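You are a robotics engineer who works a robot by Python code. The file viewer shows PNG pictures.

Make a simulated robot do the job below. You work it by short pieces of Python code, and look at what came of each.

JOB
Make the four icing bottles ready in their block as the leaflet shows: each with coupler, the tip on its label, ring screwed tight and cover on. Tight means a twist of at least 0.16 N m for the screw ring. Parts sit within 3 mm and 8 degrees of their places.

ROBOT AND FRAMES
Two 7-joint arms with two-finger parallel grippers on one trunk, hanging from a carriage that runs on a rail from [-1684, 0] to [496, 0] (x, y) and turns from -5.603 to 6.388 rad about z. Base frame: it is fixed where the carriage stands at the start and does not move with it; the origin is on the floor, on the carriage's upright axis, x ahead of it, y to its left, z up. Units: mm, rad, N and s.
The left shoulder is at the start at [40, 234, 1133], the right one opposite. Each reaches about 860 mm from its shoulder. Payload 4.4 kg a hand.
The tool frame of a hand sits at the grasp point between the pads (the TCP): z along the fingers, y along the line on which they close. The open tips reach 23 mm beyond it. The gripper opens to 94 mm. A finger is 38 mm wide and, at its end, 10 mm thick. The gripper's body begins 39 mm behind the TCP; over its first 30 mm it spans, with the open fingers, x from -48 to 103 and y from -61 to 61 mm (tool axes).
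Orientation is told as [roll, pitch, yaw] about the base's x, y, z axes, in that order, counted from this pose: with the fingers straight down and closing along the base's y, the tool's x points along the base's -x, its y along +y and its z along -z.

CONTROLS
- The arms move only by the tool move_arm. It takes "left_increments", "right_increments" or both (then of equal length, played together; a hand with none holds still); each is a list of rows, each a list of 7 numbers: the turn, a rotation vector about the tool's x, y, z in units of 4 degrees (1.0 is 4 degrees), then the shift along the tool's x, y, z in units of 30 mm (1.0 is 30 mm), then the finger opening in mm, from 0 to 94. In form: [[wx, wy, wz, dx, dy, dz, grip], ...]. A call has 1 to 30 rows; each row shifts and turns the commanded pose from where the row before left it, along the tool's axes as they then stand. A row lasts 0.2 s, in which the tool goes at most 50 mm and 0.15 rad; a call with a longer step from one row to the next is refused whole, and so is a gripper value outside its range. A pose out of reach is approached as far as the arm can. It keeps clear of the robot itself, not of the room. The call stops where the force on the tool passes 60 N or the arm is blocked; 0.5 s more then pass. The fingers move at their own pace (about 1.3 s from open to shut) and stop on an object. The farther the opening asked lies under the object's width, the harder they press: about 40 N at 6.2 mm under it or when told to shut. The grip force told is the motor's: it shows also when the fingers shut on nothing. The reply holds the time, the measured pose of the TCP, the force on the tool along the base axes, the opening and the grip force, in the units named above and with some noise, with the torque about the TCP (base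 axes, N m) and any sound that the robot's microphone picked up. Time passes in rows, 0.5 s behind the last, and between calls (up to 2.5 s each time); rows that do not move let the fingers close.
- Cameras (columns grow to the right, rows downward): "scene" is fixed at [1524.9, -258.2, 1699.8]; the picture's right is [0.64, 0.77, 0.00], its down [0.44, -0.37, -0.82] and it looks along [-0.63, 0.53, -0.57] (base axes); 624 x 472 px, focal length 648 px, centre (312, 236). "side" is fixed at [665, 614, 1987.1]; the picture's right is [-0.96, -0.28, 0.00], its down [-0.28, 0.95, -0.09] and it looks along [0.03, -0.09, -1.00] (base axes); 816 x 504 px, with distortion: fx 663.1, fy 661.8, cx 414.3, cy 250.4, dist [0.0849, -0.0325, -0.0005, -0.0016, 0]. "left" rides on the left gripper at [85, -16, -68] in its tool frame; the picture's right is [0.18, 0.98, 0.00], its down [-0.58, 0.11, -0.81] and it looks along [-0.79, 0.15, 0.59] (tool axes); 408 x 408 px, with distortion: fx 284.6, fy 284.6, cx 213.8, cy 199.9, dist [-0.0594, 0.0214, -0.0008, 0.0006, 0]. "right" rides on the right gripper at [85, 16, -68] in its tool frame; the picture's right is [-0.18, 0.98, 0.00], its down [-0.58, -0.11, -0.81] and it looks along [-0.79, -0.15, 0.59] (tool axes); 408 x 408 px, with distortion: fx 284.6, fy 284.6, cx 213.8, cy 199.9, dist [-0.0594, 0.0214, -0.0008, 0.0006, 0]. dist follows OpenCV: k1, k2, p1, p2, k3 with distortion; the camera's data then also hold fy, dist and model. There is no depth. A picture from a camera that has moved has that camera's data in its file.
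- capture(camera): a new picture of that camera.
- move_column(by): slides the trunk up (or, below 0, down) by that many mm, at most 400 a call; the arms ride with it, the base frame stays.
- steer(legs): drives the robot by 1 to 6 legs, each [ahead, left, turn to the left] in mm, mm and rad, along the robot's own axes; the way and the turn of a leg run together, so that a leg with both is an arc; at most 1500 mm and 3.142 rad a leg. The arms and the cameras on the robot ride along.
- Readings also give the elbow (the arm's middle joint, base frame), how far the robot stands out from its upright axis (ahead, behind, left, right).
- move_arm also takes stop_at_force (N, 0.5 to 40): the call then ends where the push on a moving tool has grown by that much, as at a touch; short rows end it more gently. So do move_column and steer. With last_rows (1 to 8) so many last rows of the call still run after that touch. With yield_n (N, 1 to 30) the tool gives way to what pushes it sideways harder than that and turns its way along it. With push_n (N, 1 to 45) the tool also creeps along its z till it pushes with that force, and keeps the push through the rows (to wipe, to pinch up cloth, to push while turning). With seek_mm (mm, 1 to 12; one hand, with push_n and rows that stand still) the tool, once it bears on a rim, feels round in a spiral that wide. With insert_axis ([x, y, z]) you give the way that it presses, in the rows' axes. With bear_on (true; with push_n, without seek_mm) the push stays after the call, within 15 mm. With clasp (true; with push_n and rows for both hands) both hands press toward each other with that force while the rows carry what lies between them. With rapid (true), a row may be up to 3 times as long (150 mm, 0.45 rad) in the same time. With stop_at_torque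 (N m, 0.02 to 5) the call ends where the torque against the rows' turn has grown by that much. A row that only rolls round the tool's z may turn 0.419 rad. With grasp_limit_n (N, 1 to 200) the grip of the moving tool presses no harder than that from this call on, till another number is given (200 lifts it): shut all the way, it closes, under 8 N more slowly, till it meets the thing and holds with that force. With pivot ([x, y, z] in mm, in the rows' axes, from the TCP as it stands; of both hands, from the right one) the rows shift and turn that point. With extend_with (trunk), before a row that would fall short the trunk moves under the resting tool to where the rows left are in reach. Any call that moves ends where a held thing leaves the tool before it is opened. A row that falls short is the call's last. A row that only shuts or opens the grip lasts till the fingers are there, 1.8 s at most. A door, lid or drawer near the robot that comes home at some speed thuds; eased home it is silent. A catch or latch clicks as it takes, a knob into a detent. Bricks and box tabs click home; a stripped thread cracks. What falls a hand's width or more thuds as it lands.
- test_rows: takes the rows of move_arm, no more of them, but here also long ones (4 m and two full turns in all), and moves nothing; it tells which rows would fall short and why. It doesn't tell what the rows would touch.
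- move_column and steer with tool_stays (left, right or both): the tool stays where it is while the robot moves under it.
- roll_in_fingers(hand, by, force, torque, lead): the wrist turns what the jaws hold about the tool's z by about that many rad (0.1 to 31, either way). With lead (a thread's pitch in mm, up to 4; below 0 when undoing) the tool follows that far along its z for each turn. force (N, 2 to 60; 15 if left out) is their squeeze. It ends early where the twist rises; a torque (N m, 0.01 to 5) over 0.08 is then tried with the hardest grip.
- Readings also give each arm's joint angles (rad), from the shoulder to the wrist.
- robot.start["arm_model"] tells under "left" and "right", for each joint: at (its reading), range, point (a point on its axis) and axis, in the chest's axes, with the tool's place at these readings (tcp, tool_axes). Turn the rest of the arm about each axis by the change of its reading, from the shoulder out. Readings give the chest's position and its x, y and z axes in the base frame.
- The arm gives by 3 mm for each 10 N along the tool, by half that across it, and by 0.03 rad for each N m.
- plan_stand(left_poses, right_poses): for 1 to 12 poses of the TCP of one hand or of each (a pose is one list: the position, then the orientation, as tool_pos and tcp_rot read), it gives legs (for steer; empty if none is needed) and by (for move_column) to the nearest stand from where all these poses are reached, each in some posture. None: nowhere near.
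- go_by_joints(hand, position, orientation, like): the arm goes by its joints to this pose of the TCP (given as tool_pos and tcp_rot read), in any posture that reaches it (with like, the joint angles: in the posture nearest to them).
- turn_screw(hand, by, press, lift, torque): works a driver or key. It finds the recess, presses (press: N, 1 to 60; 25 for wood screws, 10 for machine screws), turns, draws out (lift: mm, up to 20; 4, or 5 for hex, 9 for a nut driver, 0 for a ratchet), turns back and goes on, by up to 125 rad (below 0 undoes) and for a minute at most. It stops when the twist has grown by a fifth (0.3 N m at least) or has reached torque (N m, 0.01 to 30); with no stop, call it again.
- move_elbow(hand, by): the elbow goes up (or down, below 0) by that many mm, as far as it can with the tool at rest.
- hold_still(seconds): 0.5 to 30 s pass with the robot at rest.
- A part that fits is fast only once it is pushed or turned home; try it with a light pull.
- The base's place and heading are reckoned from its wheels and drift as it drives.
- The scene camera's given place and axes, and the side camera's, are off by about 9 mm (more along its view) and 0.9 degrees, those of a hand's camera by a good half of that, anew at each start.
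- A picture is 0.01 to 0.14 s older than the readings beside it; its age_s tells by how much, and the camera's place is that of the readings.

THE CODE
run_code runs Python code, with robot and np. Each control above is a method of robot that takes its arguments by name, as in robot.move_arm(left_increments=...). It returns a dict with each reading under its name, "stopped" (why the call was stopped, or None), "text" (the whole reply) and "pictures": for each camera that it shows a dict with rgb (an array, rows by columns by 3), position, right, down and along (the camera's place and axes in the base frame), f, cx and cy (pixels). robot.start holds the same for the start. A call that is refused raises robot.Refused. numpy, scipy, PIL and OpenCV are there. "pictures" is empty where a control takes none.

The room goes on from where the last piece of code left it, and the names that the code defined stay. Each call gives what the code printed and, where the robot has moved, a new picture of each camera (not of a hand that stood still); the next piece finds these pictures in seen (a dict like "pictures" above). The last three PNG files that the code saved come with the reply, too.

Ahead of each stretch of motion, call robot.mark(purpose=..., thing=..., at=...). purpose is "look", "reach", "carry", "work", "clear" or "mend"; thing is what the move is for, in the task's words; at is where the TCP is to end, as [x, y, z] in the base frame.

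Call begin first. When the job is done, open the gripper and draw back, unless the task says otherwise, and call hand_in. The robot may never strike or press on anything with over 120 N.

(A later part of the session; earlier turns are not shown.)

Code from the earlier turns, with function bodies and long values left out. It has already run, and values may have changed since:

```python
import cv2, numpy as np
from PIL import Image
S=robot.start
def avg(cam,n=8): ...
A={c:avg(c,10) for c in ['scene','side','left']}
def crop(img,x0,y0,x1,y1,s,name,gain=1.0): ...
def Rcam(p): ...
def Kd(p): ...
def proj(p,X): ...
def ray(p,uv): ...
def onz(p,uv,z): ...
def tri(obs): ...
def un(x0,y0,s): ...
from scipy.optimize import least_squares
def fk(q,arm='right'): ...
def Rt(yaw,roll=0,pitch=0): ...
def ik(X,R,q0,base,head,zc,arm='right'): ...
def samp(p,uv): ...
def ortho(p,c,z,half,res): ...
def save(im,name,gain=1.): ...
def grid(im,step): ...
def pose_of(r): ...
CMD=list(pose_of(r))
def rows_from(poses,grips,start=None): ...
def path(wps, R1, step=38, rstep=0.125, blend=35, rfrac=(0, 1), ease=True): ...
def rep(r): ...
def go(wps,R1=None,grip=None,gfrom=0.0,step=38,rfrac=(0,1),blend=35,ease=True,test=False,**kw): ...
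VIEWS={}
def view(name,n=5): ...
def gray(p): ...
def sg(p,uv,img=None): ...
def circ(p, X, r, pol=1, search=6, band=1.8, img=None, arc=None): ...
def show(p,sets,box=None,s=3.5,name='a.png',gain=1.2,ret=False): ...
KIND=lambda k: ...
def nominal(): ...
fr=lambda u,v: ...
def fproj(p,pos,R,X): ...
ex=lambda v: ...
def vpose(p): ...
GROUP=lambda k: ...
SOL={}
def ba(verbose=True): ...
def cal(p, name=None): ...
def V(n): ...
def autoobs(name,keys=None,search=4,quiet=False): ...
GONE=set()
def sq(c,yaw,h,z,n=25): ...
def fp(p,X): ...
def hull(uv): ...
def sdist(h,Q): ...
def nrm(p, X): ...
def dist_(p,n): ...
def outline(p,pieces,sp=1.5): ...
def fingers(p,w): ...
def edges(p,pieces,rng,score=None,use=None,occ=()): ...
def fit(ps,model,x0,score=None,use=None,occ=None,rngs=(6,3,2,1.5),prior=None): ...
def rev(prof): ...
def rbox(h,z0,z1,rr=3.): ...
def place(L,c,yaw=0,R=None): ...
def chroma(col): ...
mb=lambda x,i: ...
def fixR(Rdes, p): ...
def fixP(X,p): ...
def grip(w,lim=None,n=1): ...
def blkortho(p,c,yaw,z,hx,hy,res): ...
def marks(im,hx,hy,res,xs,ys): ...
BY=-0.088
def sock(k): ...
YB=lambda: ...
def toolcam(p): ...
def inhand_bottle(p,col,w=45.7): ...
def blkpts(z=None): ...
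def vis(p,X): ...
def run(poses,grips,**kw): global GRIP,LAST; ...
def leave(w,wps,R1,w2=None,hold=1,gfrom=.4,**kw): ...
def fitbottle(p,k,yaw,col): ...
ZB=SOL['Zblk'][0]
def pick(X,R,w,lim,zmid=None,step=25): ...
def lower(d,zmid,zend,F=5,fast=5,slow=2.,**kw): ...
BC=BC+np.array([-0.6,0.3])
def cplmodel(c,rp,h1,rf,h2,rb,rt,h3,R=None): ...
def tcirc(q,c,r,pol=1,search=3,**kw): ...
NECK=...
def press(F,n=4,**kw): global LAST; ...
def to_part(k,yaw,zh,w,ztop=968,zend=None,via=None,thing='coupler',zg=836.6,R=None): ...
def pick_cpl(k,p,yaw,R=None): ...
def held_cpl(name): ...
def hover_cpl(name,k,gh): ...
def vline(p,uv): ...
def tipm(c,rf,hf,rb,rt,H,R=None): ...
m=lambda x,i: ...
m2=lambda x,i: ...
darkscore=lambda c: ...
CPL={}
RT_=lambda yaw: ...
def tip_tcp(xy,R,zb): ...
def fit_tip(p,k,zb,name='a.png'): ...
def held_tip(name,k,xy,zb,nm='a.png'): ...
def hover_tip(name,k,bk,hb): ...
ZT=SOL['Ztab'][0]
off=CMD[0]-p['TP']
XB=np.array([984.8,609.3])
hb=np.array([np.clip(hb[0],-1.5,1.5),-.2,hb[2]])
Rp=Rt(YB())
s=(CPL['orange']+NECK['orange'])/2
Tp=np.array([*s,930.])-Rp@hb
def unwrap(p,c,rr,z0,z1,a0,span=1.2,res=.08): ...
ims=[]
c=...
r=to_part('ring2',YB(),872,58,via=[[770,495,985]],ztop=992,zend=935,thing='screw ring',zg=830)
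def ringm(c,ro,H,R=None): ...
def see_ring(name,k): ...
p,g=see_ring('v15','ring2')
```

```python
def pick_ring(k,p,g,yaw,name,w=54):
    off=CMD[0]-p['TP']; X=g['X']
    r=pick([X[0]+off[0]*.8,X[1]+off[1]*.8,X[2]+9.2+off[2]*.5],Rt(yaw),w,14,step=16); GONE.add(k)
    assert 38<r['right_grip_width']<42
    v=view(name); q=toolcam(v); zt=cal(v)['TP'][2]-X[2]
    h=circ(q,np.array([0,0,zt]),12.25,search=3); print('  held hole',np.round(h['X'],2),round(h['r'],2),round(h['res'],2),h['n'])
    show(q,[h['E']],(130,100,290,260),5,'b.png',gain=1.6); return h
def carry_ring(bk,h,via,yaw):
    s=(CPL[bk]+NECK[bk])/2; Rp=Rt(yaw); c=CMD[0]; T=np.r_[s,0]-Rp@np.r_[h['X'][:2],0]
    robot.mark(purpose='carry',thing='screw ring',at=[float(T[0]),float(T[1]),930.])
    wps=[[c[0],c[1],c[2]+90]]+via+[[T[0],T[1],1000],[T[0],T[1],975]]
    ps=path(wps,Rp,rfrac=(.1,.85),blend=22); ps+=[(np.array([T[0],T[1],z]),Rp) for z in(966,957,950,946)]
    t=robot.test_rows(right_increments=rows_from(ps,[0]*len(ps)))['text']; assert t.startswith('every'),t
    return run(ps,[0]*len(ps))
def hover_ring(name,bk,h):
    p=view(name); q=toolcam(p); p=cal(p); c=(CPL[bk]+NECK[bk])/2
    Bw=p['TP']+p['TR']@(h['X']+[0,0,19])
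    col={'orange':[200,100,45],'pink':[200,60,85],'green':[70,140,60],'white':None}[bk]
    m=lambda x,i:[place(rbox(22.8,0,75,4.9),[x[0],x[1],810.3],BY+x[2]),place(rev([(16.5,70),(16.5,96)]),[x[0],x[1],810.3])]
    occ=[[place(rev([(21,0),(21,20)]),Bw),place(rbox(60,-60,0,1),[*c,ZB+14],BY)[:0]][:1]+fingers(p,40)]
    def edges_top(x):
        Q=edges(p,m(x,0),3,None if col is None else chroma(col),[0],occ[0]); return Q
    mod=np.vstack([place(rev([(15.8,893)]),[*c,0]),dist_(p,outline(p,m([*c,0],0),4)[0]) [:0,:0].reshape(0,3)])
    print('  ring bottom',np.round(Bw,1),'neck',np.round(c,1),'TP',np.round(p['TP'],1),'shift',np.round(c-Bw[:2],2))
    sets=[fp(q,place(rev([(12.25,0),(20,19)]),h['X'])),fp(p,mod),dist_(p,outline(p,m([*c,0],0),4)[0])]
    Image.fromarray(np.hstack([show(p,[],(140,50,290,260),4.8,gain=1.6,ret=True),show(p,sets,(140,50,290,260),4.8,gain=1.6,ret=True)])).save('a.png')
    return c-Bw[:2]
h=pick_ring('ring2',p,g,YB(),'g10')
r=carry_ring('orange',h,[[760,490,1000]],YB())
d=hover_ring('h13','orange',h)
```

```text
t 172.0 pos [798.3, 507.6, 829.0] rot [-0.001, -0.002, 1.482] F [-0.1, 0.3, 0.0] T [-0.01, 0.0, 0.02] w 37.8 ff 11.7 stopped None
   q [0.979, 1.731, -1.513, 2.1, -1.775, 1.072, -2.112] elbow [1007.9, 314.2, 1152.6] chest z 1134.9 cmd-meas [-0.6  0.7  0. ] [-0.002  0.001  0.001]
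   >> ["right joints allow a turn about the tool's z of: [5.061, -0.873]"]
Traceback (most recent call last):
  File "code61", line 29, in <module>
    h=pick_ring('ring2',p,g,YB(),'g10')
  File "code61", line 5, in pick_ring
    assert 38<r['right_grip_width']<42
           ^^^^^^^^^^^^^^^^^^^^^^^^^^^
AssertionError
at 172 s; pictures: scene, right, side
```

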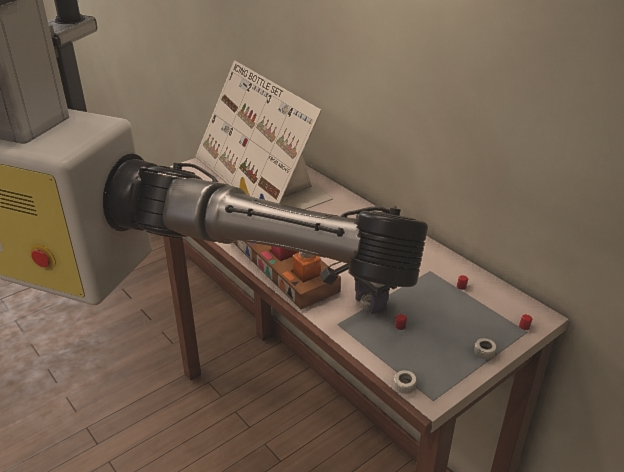

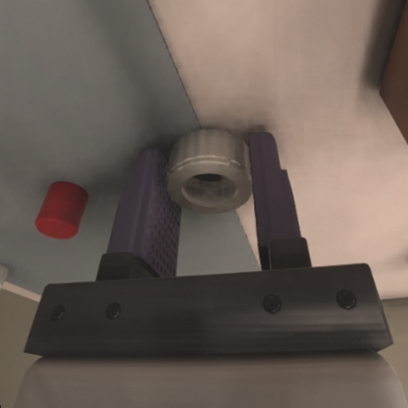

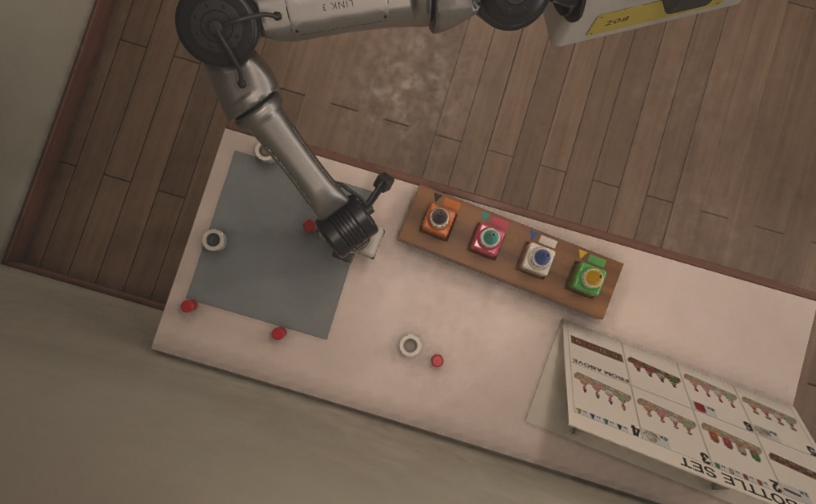

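```python
def held_ring(name,X):
    v=view(name); q=toolcam(v); zt=cal(v)['TP'][2]-X[2]
    h=circ(q,np.array([0,0,zt]),12.25,search=3); print('  held hole',np.round(h['X'],2),round(h['r'],2),round(h['res'],2),h['n'])
    show(q,[h['E'],fp(q,place(rev([(12.25,0),(19,0),(19.5,19)]),h['X']))],(130,100,290,260),5,'b.png',gain=1.6); return h
def pick_ring(k,p,g,yaw,name,w=52):
    off=CMD[0]-p['TP']; X=g['X']
    r=pick([X[0]+off[0]*.8,X[1]+off[1]*.8,X[2]+9.2+off[2]*.5],Rt(yaw),w,14,step=16); GONE.add(k)
    assert 36<r['right_grip_width']<42
    return held_ring(name,X)
def carry_ring(bk,h,via,yaw):
    s=(CPL[bk]+NECK[bk])/2; Rp=Rt(yaw); c=CMD[0]; T=np.r_[s,0]-Rp@np.r_[h['X'][:2],0]
    robot.mark(purpose='carry',thing='screw ring',at=[float(T[0]),float(T[1]),930.])
    wps=[[c[0],c[1],c[2]+90]]+via+[[T[0],T[1],1003],[T[0],T[1],978]]
    ps=path(wps,Rp,rfrac=(.1,.85),blend=22); ps+=[(np.array([T[0],T[1],z]),Rp) for z in(968,958,950,946)]
    t=robot.test_rows(right_increments=rows_from(ps,[0]*len(ps)))['text']; assert t.startswith('every'),t
    return run(ps,[0]*len(ps))
def hover_ring(name,bk,h):
    p=view(name); q=toolcam(p); p=cal(p); c=(CPL[bk]+NECK[bk])/2
    Bw=p['TP']+p['TR']@(h['X']+[0,0,19])
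    m=lambda x,i:[place(rbox(22.8,0,75,4.9),[x[0],x[1],810.3],BY+x[2])]
    print('  ring bottom',np.round(Bw,1),'neck',np.round(c,1),'TP',np.round(p['TP'],1),'shift',np.round(c-Bw[:2],2))
    sets=[fp(q,place(rev([(12.25,0),(19.5,19)]),h['X'])),fp(p,place(rev([(15.6,893)]),[*c,0])),dist_(p,outline(p,m([*c,0],0),4)[0])]
    Image.fromarray(np.hstack([show(p,[],(140,50,290,260),4.8,gain=1.6,ret=True),show(p,sets,(140,50,290,260),4.8,gain=1.6,ret=True)])).save('a.png')
    return c-Bw[:2]
h=held_ring('g10',g['X'])
assert np.abs(h['X'][:2]).max()<2.5
r=carry_ring('orange',h,[[760,490,1000]],YB())
d=hover_ring('h13','orange',h)
```

```text
held hole [ 0.46 -0.68  9.23] 12.18 0.11 44
t 175.0 pos [666.0, 443.5, 947.6] rot [-0.001, -0.002, 1.482] F [0.3, -1.1, 0.4] T [0.0, 0.0, -0.01] w 37.8 ff 11.3 stopped None
   q [1.04, 1.576, -1.133, 2.468, -1.642, 1.513, -1.637] elbow [980.6, 362.2, 1127.9] chest z 1131.9 cmd-meas [-0.2 -0.1 -1.6] [-0.002  0.001  0.001]
   >> ["right joints allow a turn about the tool's z of: [4.538, -1.222]"]
  ring bottom [666.9 443.1 918.6] neck [666.4 442.9] TP [666.2 443.6 946.8] shift [-0.44 -0.21]
at 175 s; pictures: scene, right, side, b.png, a.png
```

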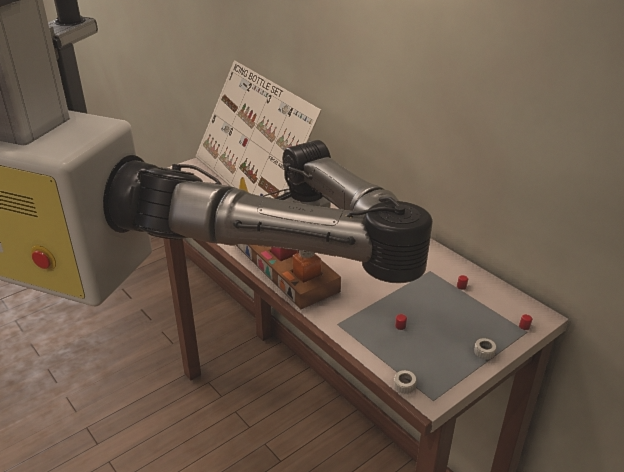

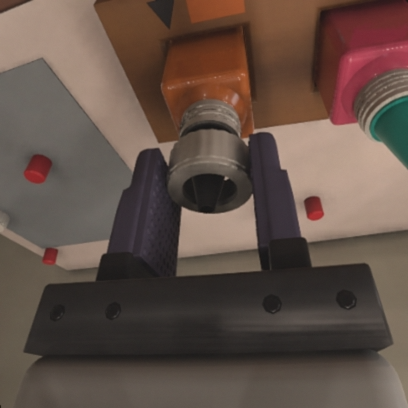

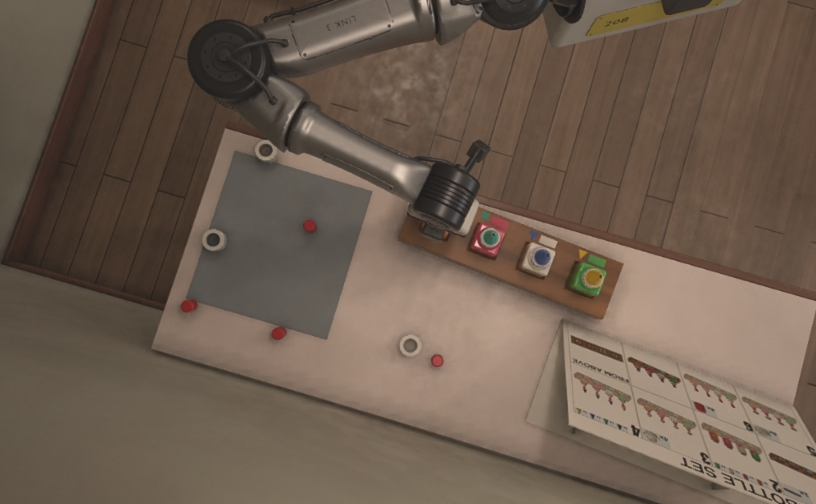

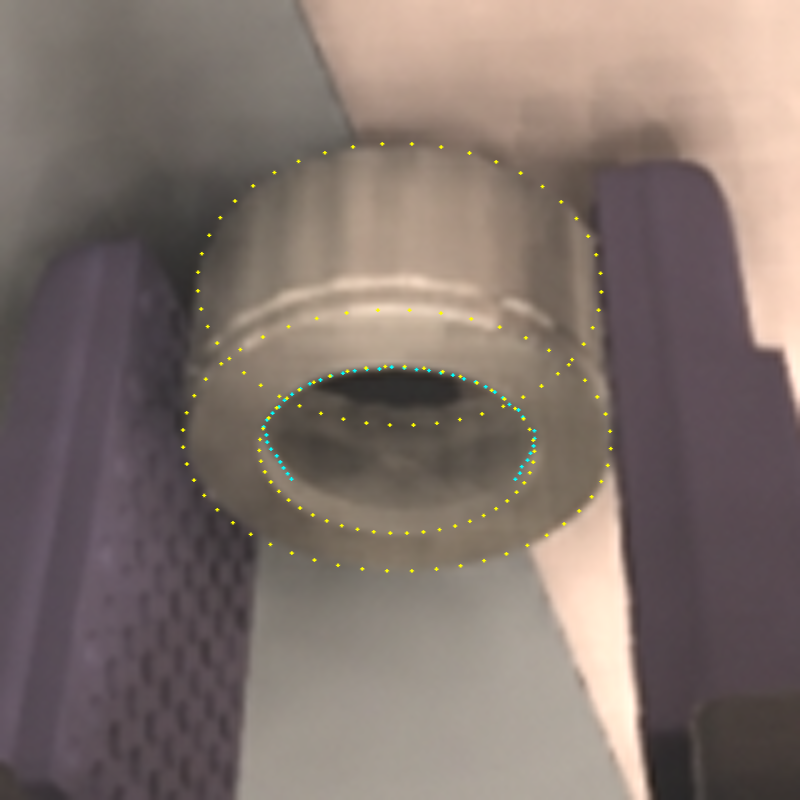

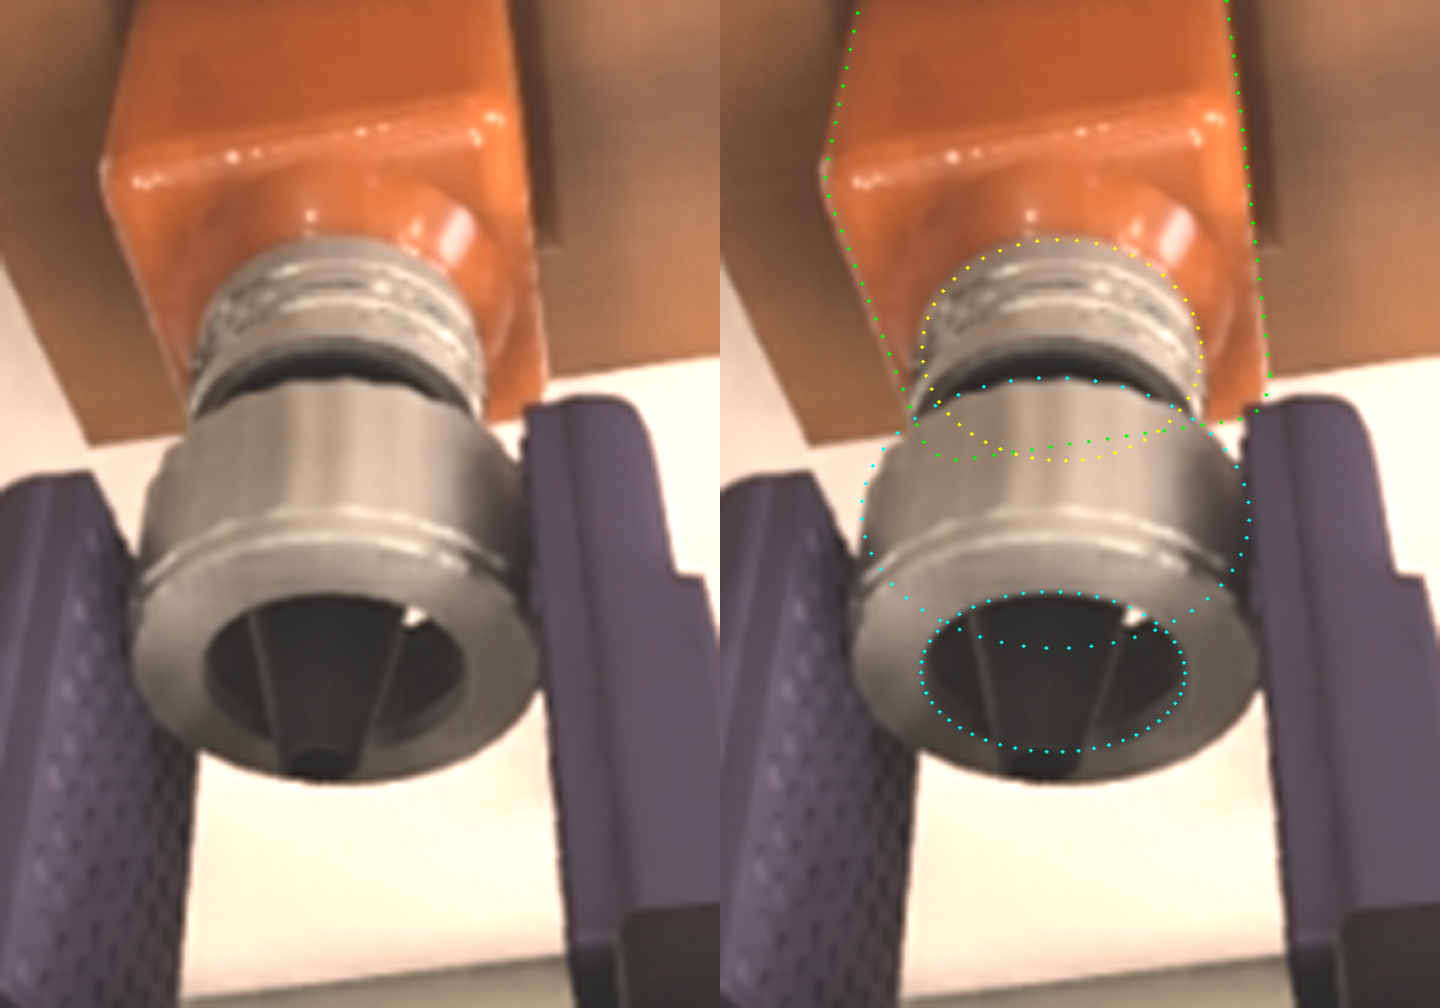

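```python
CMD[0][2]=947
r=lower([-.1,-.4],938,918,F=3,fast=3,slow=1.5)
p=view('i13'); show(p,[],(130,70,300,270),4.8,gain=1.6)
```

```text
t 176.7 pos [665.1, 443.8, 935.8] rot [-0.001, -0.002, 1.482] F [-0.6, 0.4, 1.3] T [0.01, 0.0, -0.02] w 37.7 ff 11.5 stopped stopped in row 6 (right hand): the force on the tool changed by as much as was asked; the commanded pose now lies on the row's line, as far along as the tool got
   q [1.018, 1.571, -1.15, 2.466, -1.676, 1.489, -1.634] elbow [982.9, 360.7, 1129.3] chest z 1131.8 cmd-meas [ 0.7 -0.7  0. ] [-0.002  0.001  0.001]
   >> ["right joints allow a turn about the tool's z of: [4.538, -1.222]", "stopped in row 6 (right hand): the force on the tool changed by as much as was asked; the commanded pose now lies on the row's line, as far along as the tool got"]
at 177 s; pictures: scene, right, side, a.png
```

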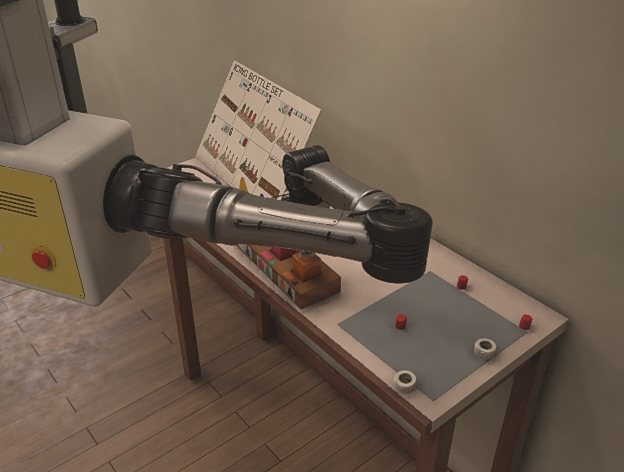

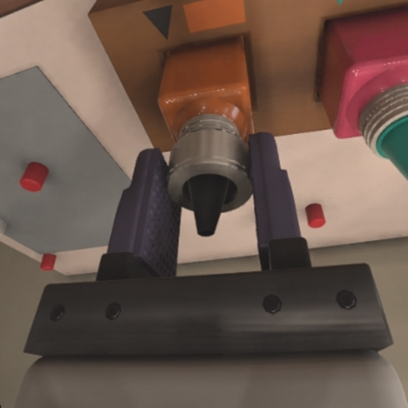

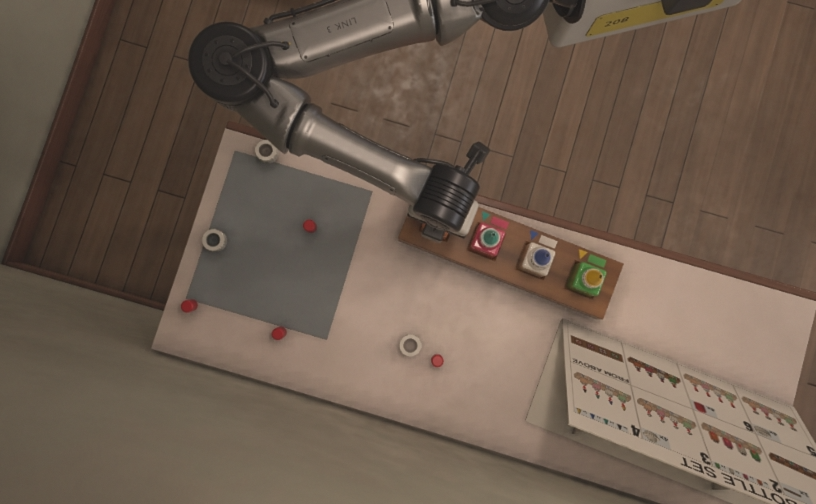

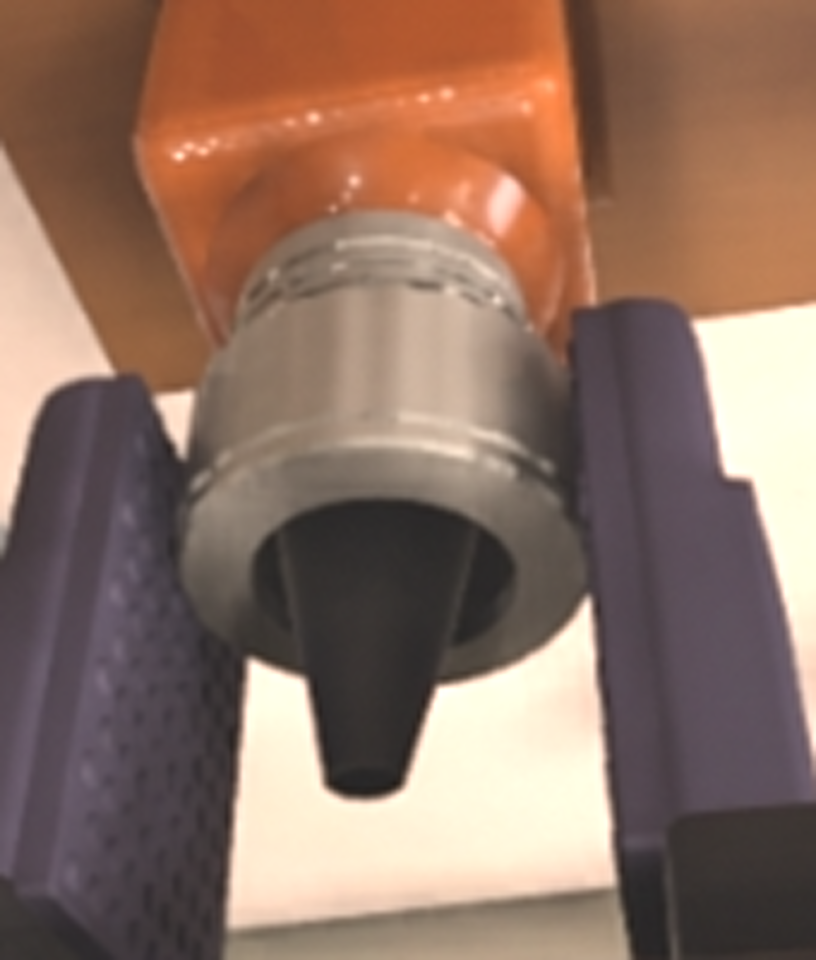

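```python
def neckbase(name,bk,pol=None):
    p=V(name); c=(CPL[bk]+NECK[bk])/2; d=p['position'][:2]-c; a=np.arctan2(d[1],d[0])
    img=p['f32'][...,2] if bk!='white' else None
    g=circ(p,np.r_[c,893.],15.6,pol=-1,search=2,arc=(a-1.0,a+1.0),img=img)
    E=onz(p,g['E'],893)[:,:2]; cc=least_squares(lambda x:np.linalg.norm(E-x,axis=1)-15.6,c,loss='cauchy',f_scale=.2).x
    loc=p['TR'].T@(np.r_[cc,893]-p['TP']); print(name,'neck base',np.round(cc,2),'r',round(g['r'],1),'in tool',np.round(loc,2),'TP',np.round(p['TP'],1)); return cc,g
for n in['h8','i8','h12','i12','h13','i13']: neckbase(n,'orange')
for n in['h7','i7','h11','i11']: neckbase(n,'pink')
for n in['h5','i5','h9','i9']: neckbase(n,'green')
ims=[]
for n in['h13','i13']:
    q=toolcam(VIEWS[n]); hh=circ(q,h['X'],12.25,search=1.5,arc=(-1.6,1.6)); print(n,np.round(hh['X'],2),hh['r'])
    p=V(n); m=lambda x,i:tipm([x[0],x[1],909],13.3,1.2,11.4,3.3,40,R=ex([x[2],x[3],0]))
    ims.append(show(p,[hh['E'],dist_(p,outline(p,m([666.4,442.9,0,0],0),3)[0])],(140,70,280,260),5,gain=1.6,ret=True))
Image.fromarray(np.hstack(ims)).save('a.png')
```

```text
h8 neck base [666.31 442.61] r 16.3 in tool [-0.55 -0.29 56.95] TP [665.7 442.1 949.9]
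i8 neck base [666.28 442.09] r 15.5 in tool [ 3.76  0.27 39.13] TP [666.7 445.9 932.1]
h12 neck base [666.22 442.47] r 15.1 in tool [ 0.83  0.73 64.59] TP [667.  443.  957.6]
i12 neck base [665.52 442.1 ] r 15.3 in tool [ 1.07  0.55 42.41] TP [666.2 443.  935.4]
h13 neck base [666.46 442.37] r 15.8 in tool [ 1.29 -0.31 53.79] TP [666.2 443.6 946.8]
i13 neck base [666.27 442.45] r 15.5 in tool [ 0.82 -0.78 43.02] TP [665.5 443.3 936. ]
h7 neck base [576.75 451.22] r 17.2 in tool [-1.4   1.67 59.38] TP [578.4 449.6 952.4]
i7 neck base [577.16 451.26] r 16.8 in tool [-1.16 -0.33 39.47] TP [576.8 450.2 932.5]
h11 neck base [576.66 450.16] r 15.4 in tool [ 4.14 -0.44 65.88] TP [570.1 443.  958.3]
i11 neck base [576.66 449.97] r 15.4 in tool [ 1.81 -0.47 45.25] TP [571.4 444.4 937.6]
h5 neck base [396.61 467.23] r 15.5 in tool [ 0.48  1.   59.99] TP [397.6 467.7 953. ]
i5 neck base [397.22 467.04] r 15.4 in tool [ 0.32  0.25 40.92] TP [397.5 467.4 933.9]
h9 neck base [396.56 466.59] r 15.5 in tool [-1.1  -0.85 63.38] TP [395.8 465.4 956.4]
i9 neck base [396.26 465.37] r 15.3 in tool [ 1.41  1.24 38.77] TP [397.7 466.6 931.8]
h13 [ 0.3  -0.59  9.23] 12.270232873677584
i13 [ 0.05 -0.58  9.23] 12.387091061820133
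at 177 s; pictures: a.png
```

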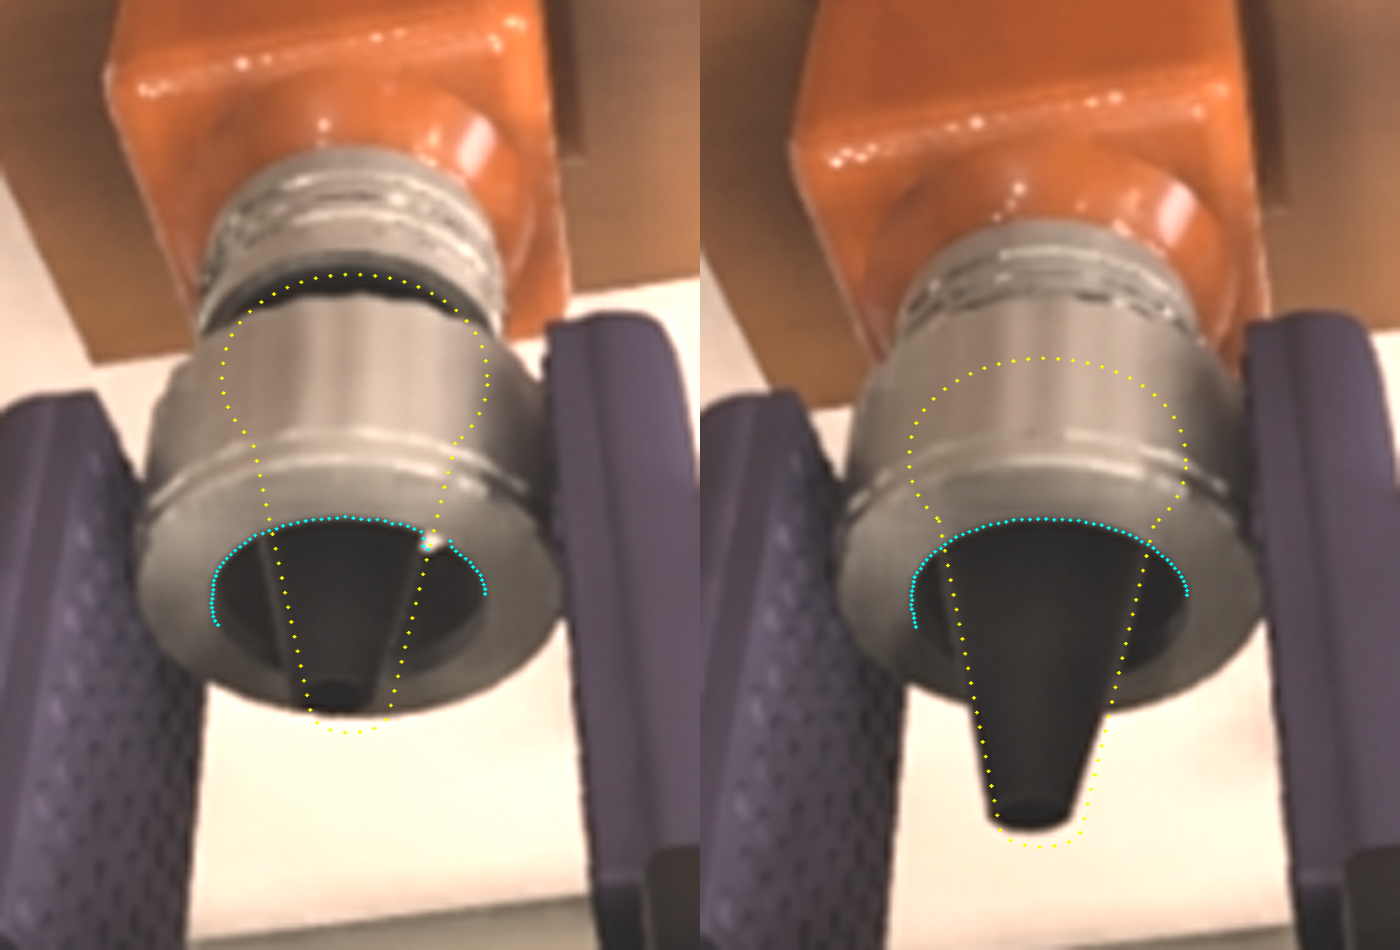

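```python
r=lower([.25,-.7],935.5,924,F=6,fast=3,slow=1.2)
p=view('i13b'); show(p,[],(130,70,300,270),4.8,gain=1.6); neckbase('i13b','orange')
```

```text
t 178.9 pos [666.0, 443.2, 931.7] rot [0.002, -0.001, 1.478] F [0.7, 0.0, -2.4] T [-0.02, -0.03, -0.01] w 37.3 ff 11.5 stopped stopped in row 8 (right hand): the force on the tool changed by as much as was asked; the commanded pose now lies on the row's line, as far along as the tool got
   q [1.004, 1.573, -1.157, 2.466, -1.691, 1.473, -1.634] elbow [982.9, 360.7, 1129.3] chest z 1131.8 cmd-meas [ 0.  -0.8  0. ] [-0.001 -0.002  0.005]
   >> ["right joints allow a turn about the tool's z of: [4.538, -1.222]", "stopped in row 8 (right hand): the force on the tool changed by as much as was asked; the commanded pose now lies on the row's line, as far along as the tool got"]
i13b neck base [666.48 441.41] r 15.7 in tool [ 0.95 -0.22 38.41] TP [666.4 442.4 931.4]
at 179 s; pictures: scene, right, side, a.png
```

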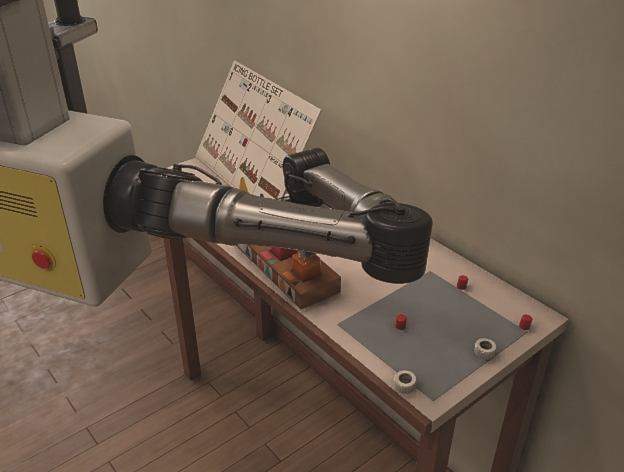

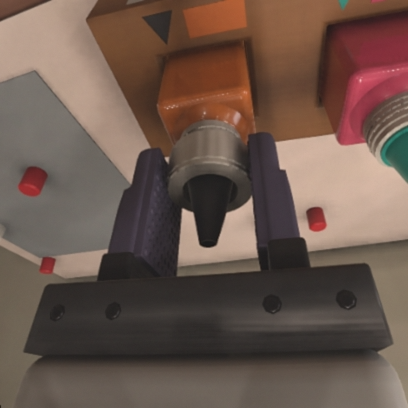

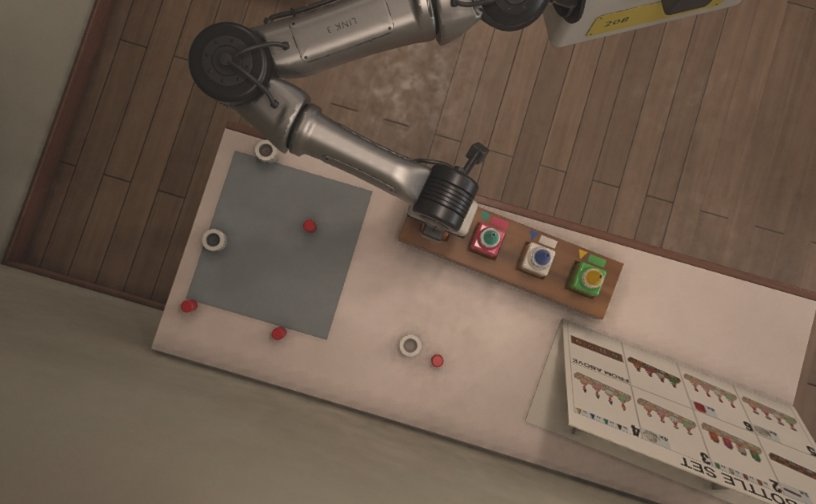

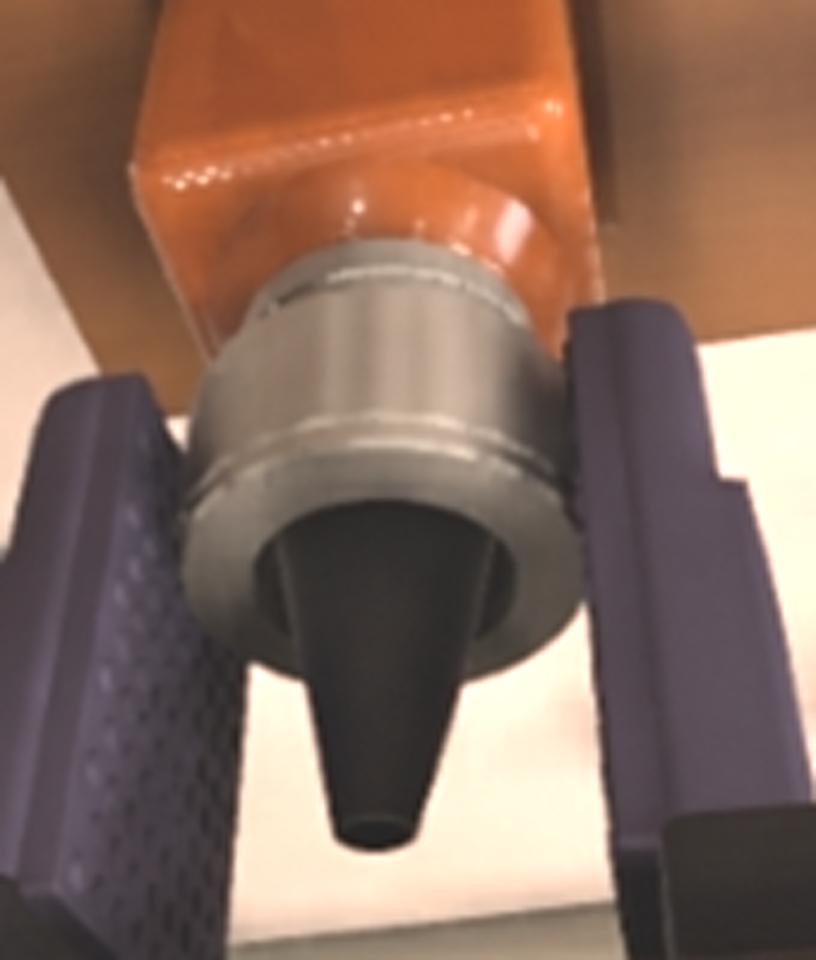

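```python
robot.mark(purpose='work',thing='screw ring',at=[666,443,923])
r=robot.roll_in_fingers(hand='right',by=25,force=15,torque=0.22,lead=3); LAST=r
print(r['text']); print([k for k in r if k not in S])
```

```text
clock: 257.8
left_tool_pos: [-150.8, 80.3, 1099.0]
left_tcp_rot: [0.002, 0.0, 2.09]
left_force: [-0.3, 0.3, 0.3]
left_mean force: [-0.05, -0.1, 0.08]
left_torque: [0.04, 0.03, 0.02]
left_grip_width: 94.1
left_finger_force: 0.0
left_joint angles: [0.0, 1.824, 0.161, 1.89, 1.862, -1.639, 0.351]
left_elbow: [-67.5, -233.7, 1231.2]
right_tool_pos: [665.6, 441.2, 920.5]
right_tcp_rot: [-0.009, 0.005, -1.592]
right_force: [0.1, 0.3, 0.4]
right_mean force: [-0.16, -0.05, -0.11]
right_torque: [0.0, -0.02, -0.01]
right_grip_width: 56.9
right_finger_force: 0.0
right_joint angles: [0.389, 1.581, -0.586, 2.468, -1.721, 1.429, 1.442]
right_elbow: [981.4, 359.0, 1130.8]
trunk travel left (down, up): [-349.0, 421.0]
robot x, y, heading: [486.2, 1.7, 2.091]
stands out: [435.0, 94.0, 670.0, 680.0]
chest position: [487.1, -0.5, 1131.9]
chest axes: [[-0.4958, 0.8684, 0.0], [-0.8684, -0.4958, 0.0], [0.0, 0.0, 1.0]]
fingers rolled: 19.565
strokes: 8
['left_mean force', 'right_mean force', 'fingers rolled', 'strokes']
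at 258 s; pictures: scene, right, side
```

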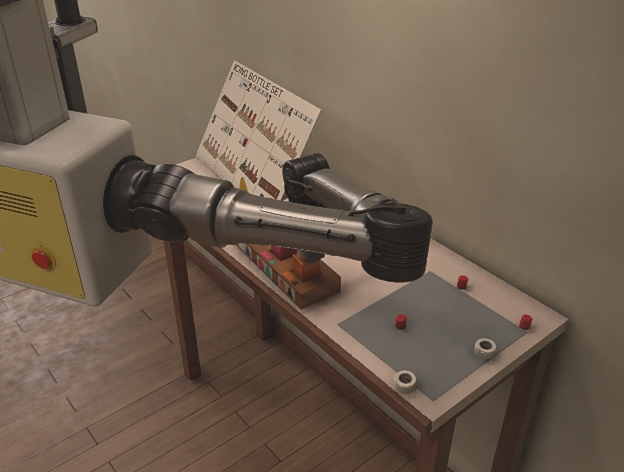

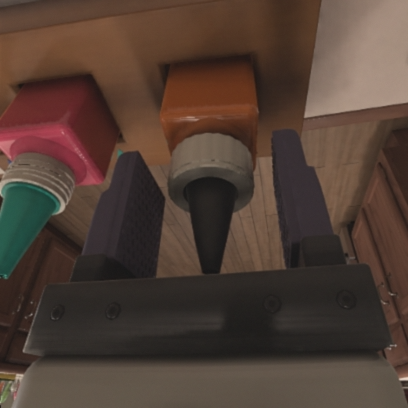

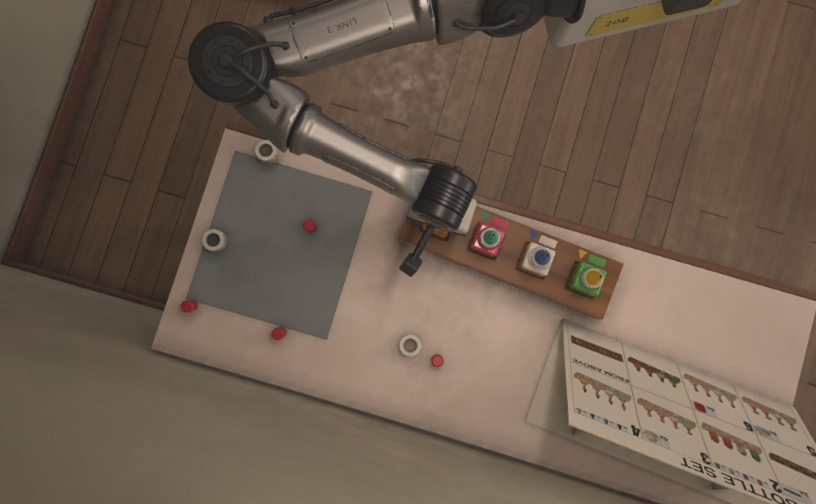

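```python
print(repr(r['stopped']))
CMD[0],CMD[1]=pose_of(r); GRIP=57.
p=view('t13'); p=V('t13')
g=circ(p,np.array([666,442.5,912.]),12.25,pol=-1,search=2,arc=(np.pi/2-1.2,np.pi/2+1.2)); print(g['X'],g['r'])
show(p,[],(130,40,300,290),4.2,gain=1.6)
sdn=cal(avg('side',6),'side')
ims=[blkortho(q,BC,BY,ZB,200,60,.25) for q in(cal(A['side'],'side'),sdn)]
save(np.vstack([marks(i,200,60,.25,[-190,190],[-51.5,51.5]) for i in ims]),'b.png',1.3)
```

```text
None
[666.04576456 440.10567534 912.        ] 13.476756964478186
at 258 s; pictures: a.png, b.png
```

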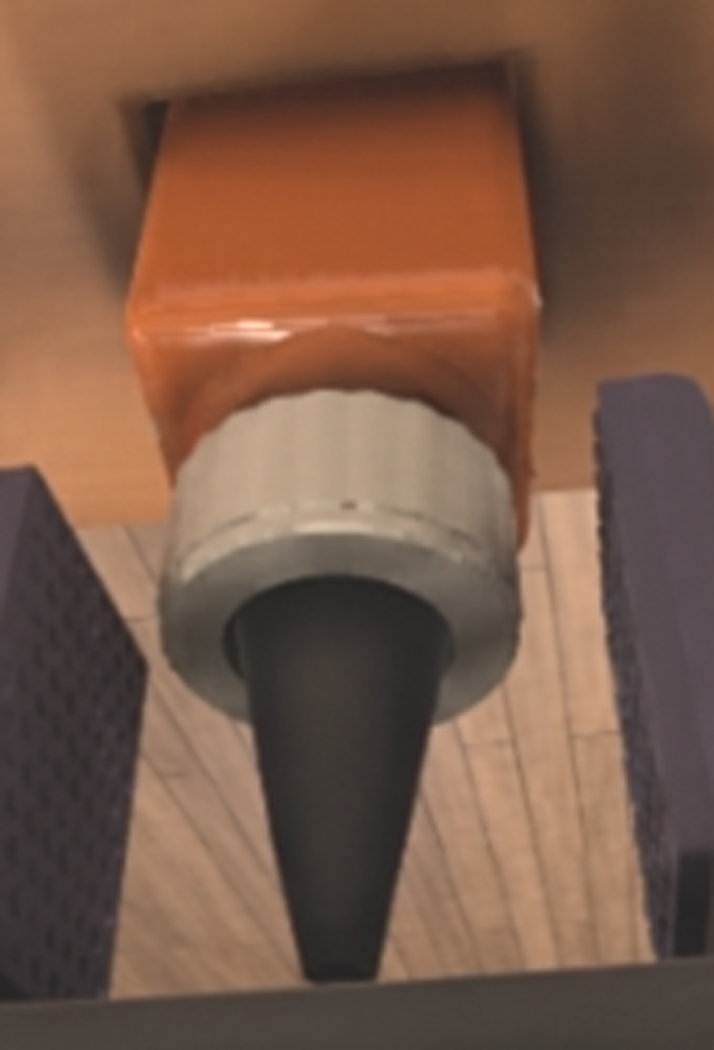

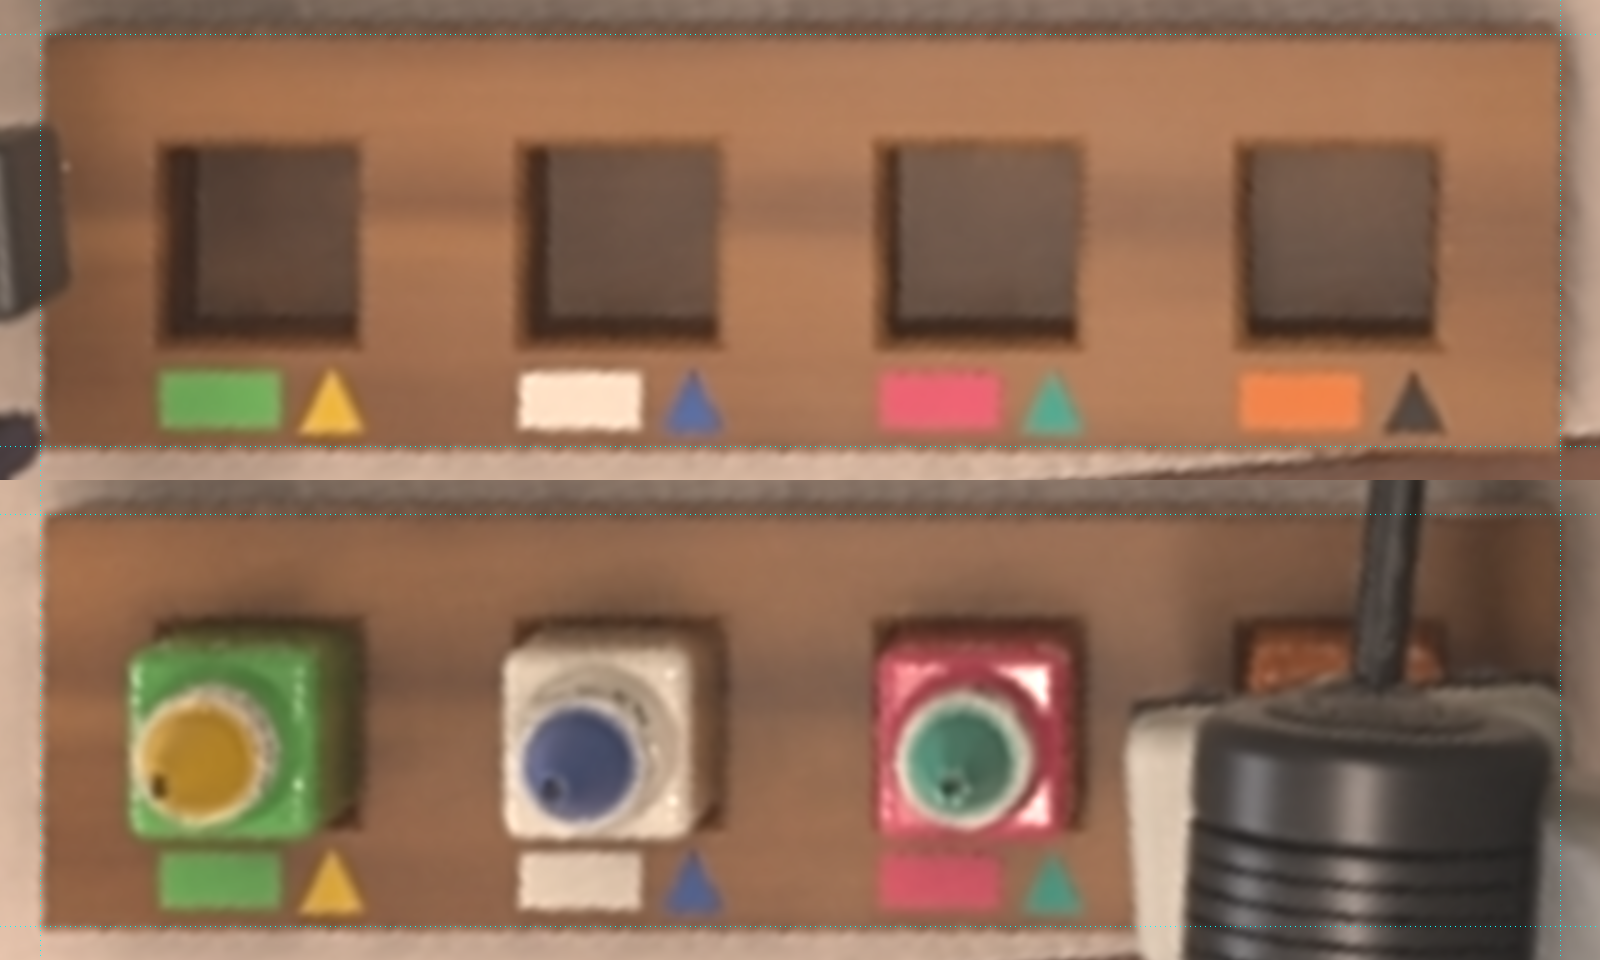

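```python
r=robot.roll_in_fingers(hand='right',by=8,force=15,torque=0.22,lead=3); LAST=r
print(r['stopped']); CMD[0],CMD[1]=pose_of(r); rep(r)
```

```text
the twist at the wrist rose to the torque asked for
t 271.8 pos [665.7, 441.3, 920.3] rot [-0.008, 0.001, -2.056] F [-0.2, 0.4, 0.2] T [0.02, -0.01, 0.01] w 58.2 ff 0.1 stopped the twist at the wrist rose to the torque asked for
   q [0.386, 1.576, -0.581, 2.468, -1.724, 1.44, 1.908] elbow [979.5, 365.7, 1128.0] chest z 1131.9 cmd-meas [0. 0. 0.] [0. 0. 0.]
   >> ['fingers rolled: 0.192', 'strokes: 2', 'stopped: the twist at the wrist rose to the torque asked for']
at 272 s; pictures: scene, right, side
```

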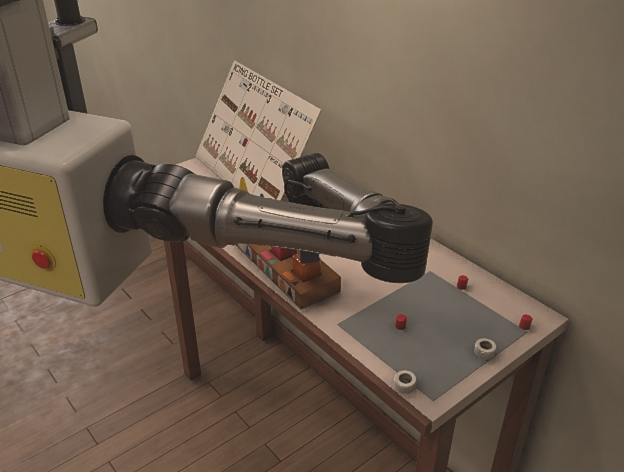

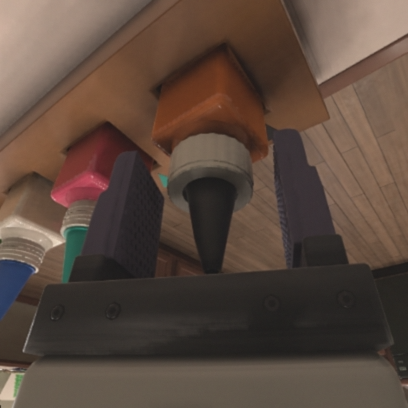

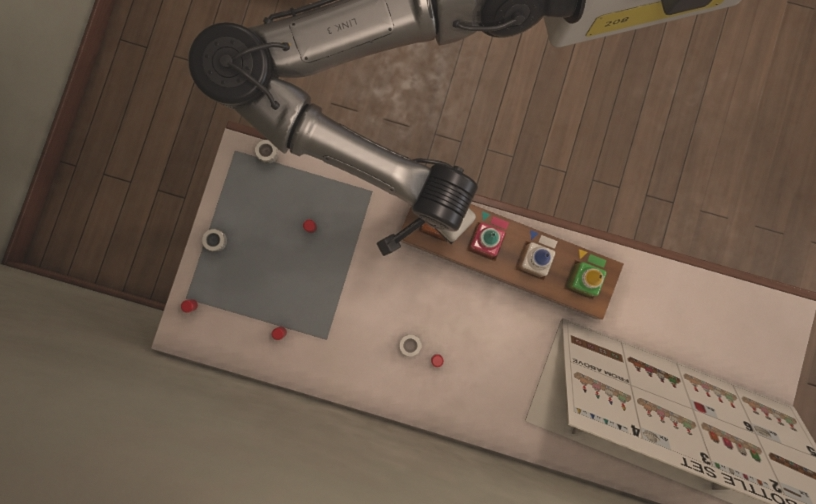

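```python
def resync(r):
    global GRIP
    CMD[0]=np.array(r['right_tool_pos'],float); CMD[1]=Rt(r['right_tcp_rot'][2]); GRIP=float(round(r['right_grip_width']))
resync(r)
def to_part2(k,yaw,zh,w,via,ztop=992,zend=935,thing='screw ring',zg=830,r0=.14):
    X=SOL['P'+k]; c=CMD[0]; robot.mark(purpose='reach',thing=thing,at=[float(X[0]),float(X[1]),zg])
    wps=[[c[0],c[1],ztop]]+via+[[X[0],X[1],zend],[X[0],X[1],zh]]
    ps=path(wps,Rt(yaw),rfrac=(r0,.97),blend=25); g=[GRIP if i<len(ps)*.3 else w for i in range(len(ps))]
    t=robot.test_rows(right_increments=rows_from(ps,g))['text']; print(len(ps),t); assert t.startswith('every')
    return run(ps,g)
r=to_part2('ring3',0.,872,56,[[790,430,990]])
p,g=see_ring('v16','ring3')
```

```text
22 every row is in reach
t 276.7 pos [998.2, 403.2, 870.9] rot [0.006, 0.004, 0.003] F [-0.3, -0.9, -0.8] T [0.02, 0.05, 0.02] w 56.0 ff 0.1 stopped None
   q [0.955, 2.238, -1.714, 2.028, -1.471, 0.836, -1.332] elbow [1028.0, 158.7, 1248.2] chest z 1131.0 cmd-meas [ 0.7 -1.2  1.1] [-0.006 -0.004 -0.003]
   >> ["right joints allow a turn about the tool's z of: [6.283, -1.571]"]
  ring3 BAD d [ 0.1 -0.6] r 12.03 res 0.16 66
  hole [999.03 401.49 819.85] 12.03 BA [998.9 402.  819.9] TP [998.7 402.9 871.3] CMD [998.7 402.4 871.7]
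at 277 s; pictures: scene, right, side, a.png
```

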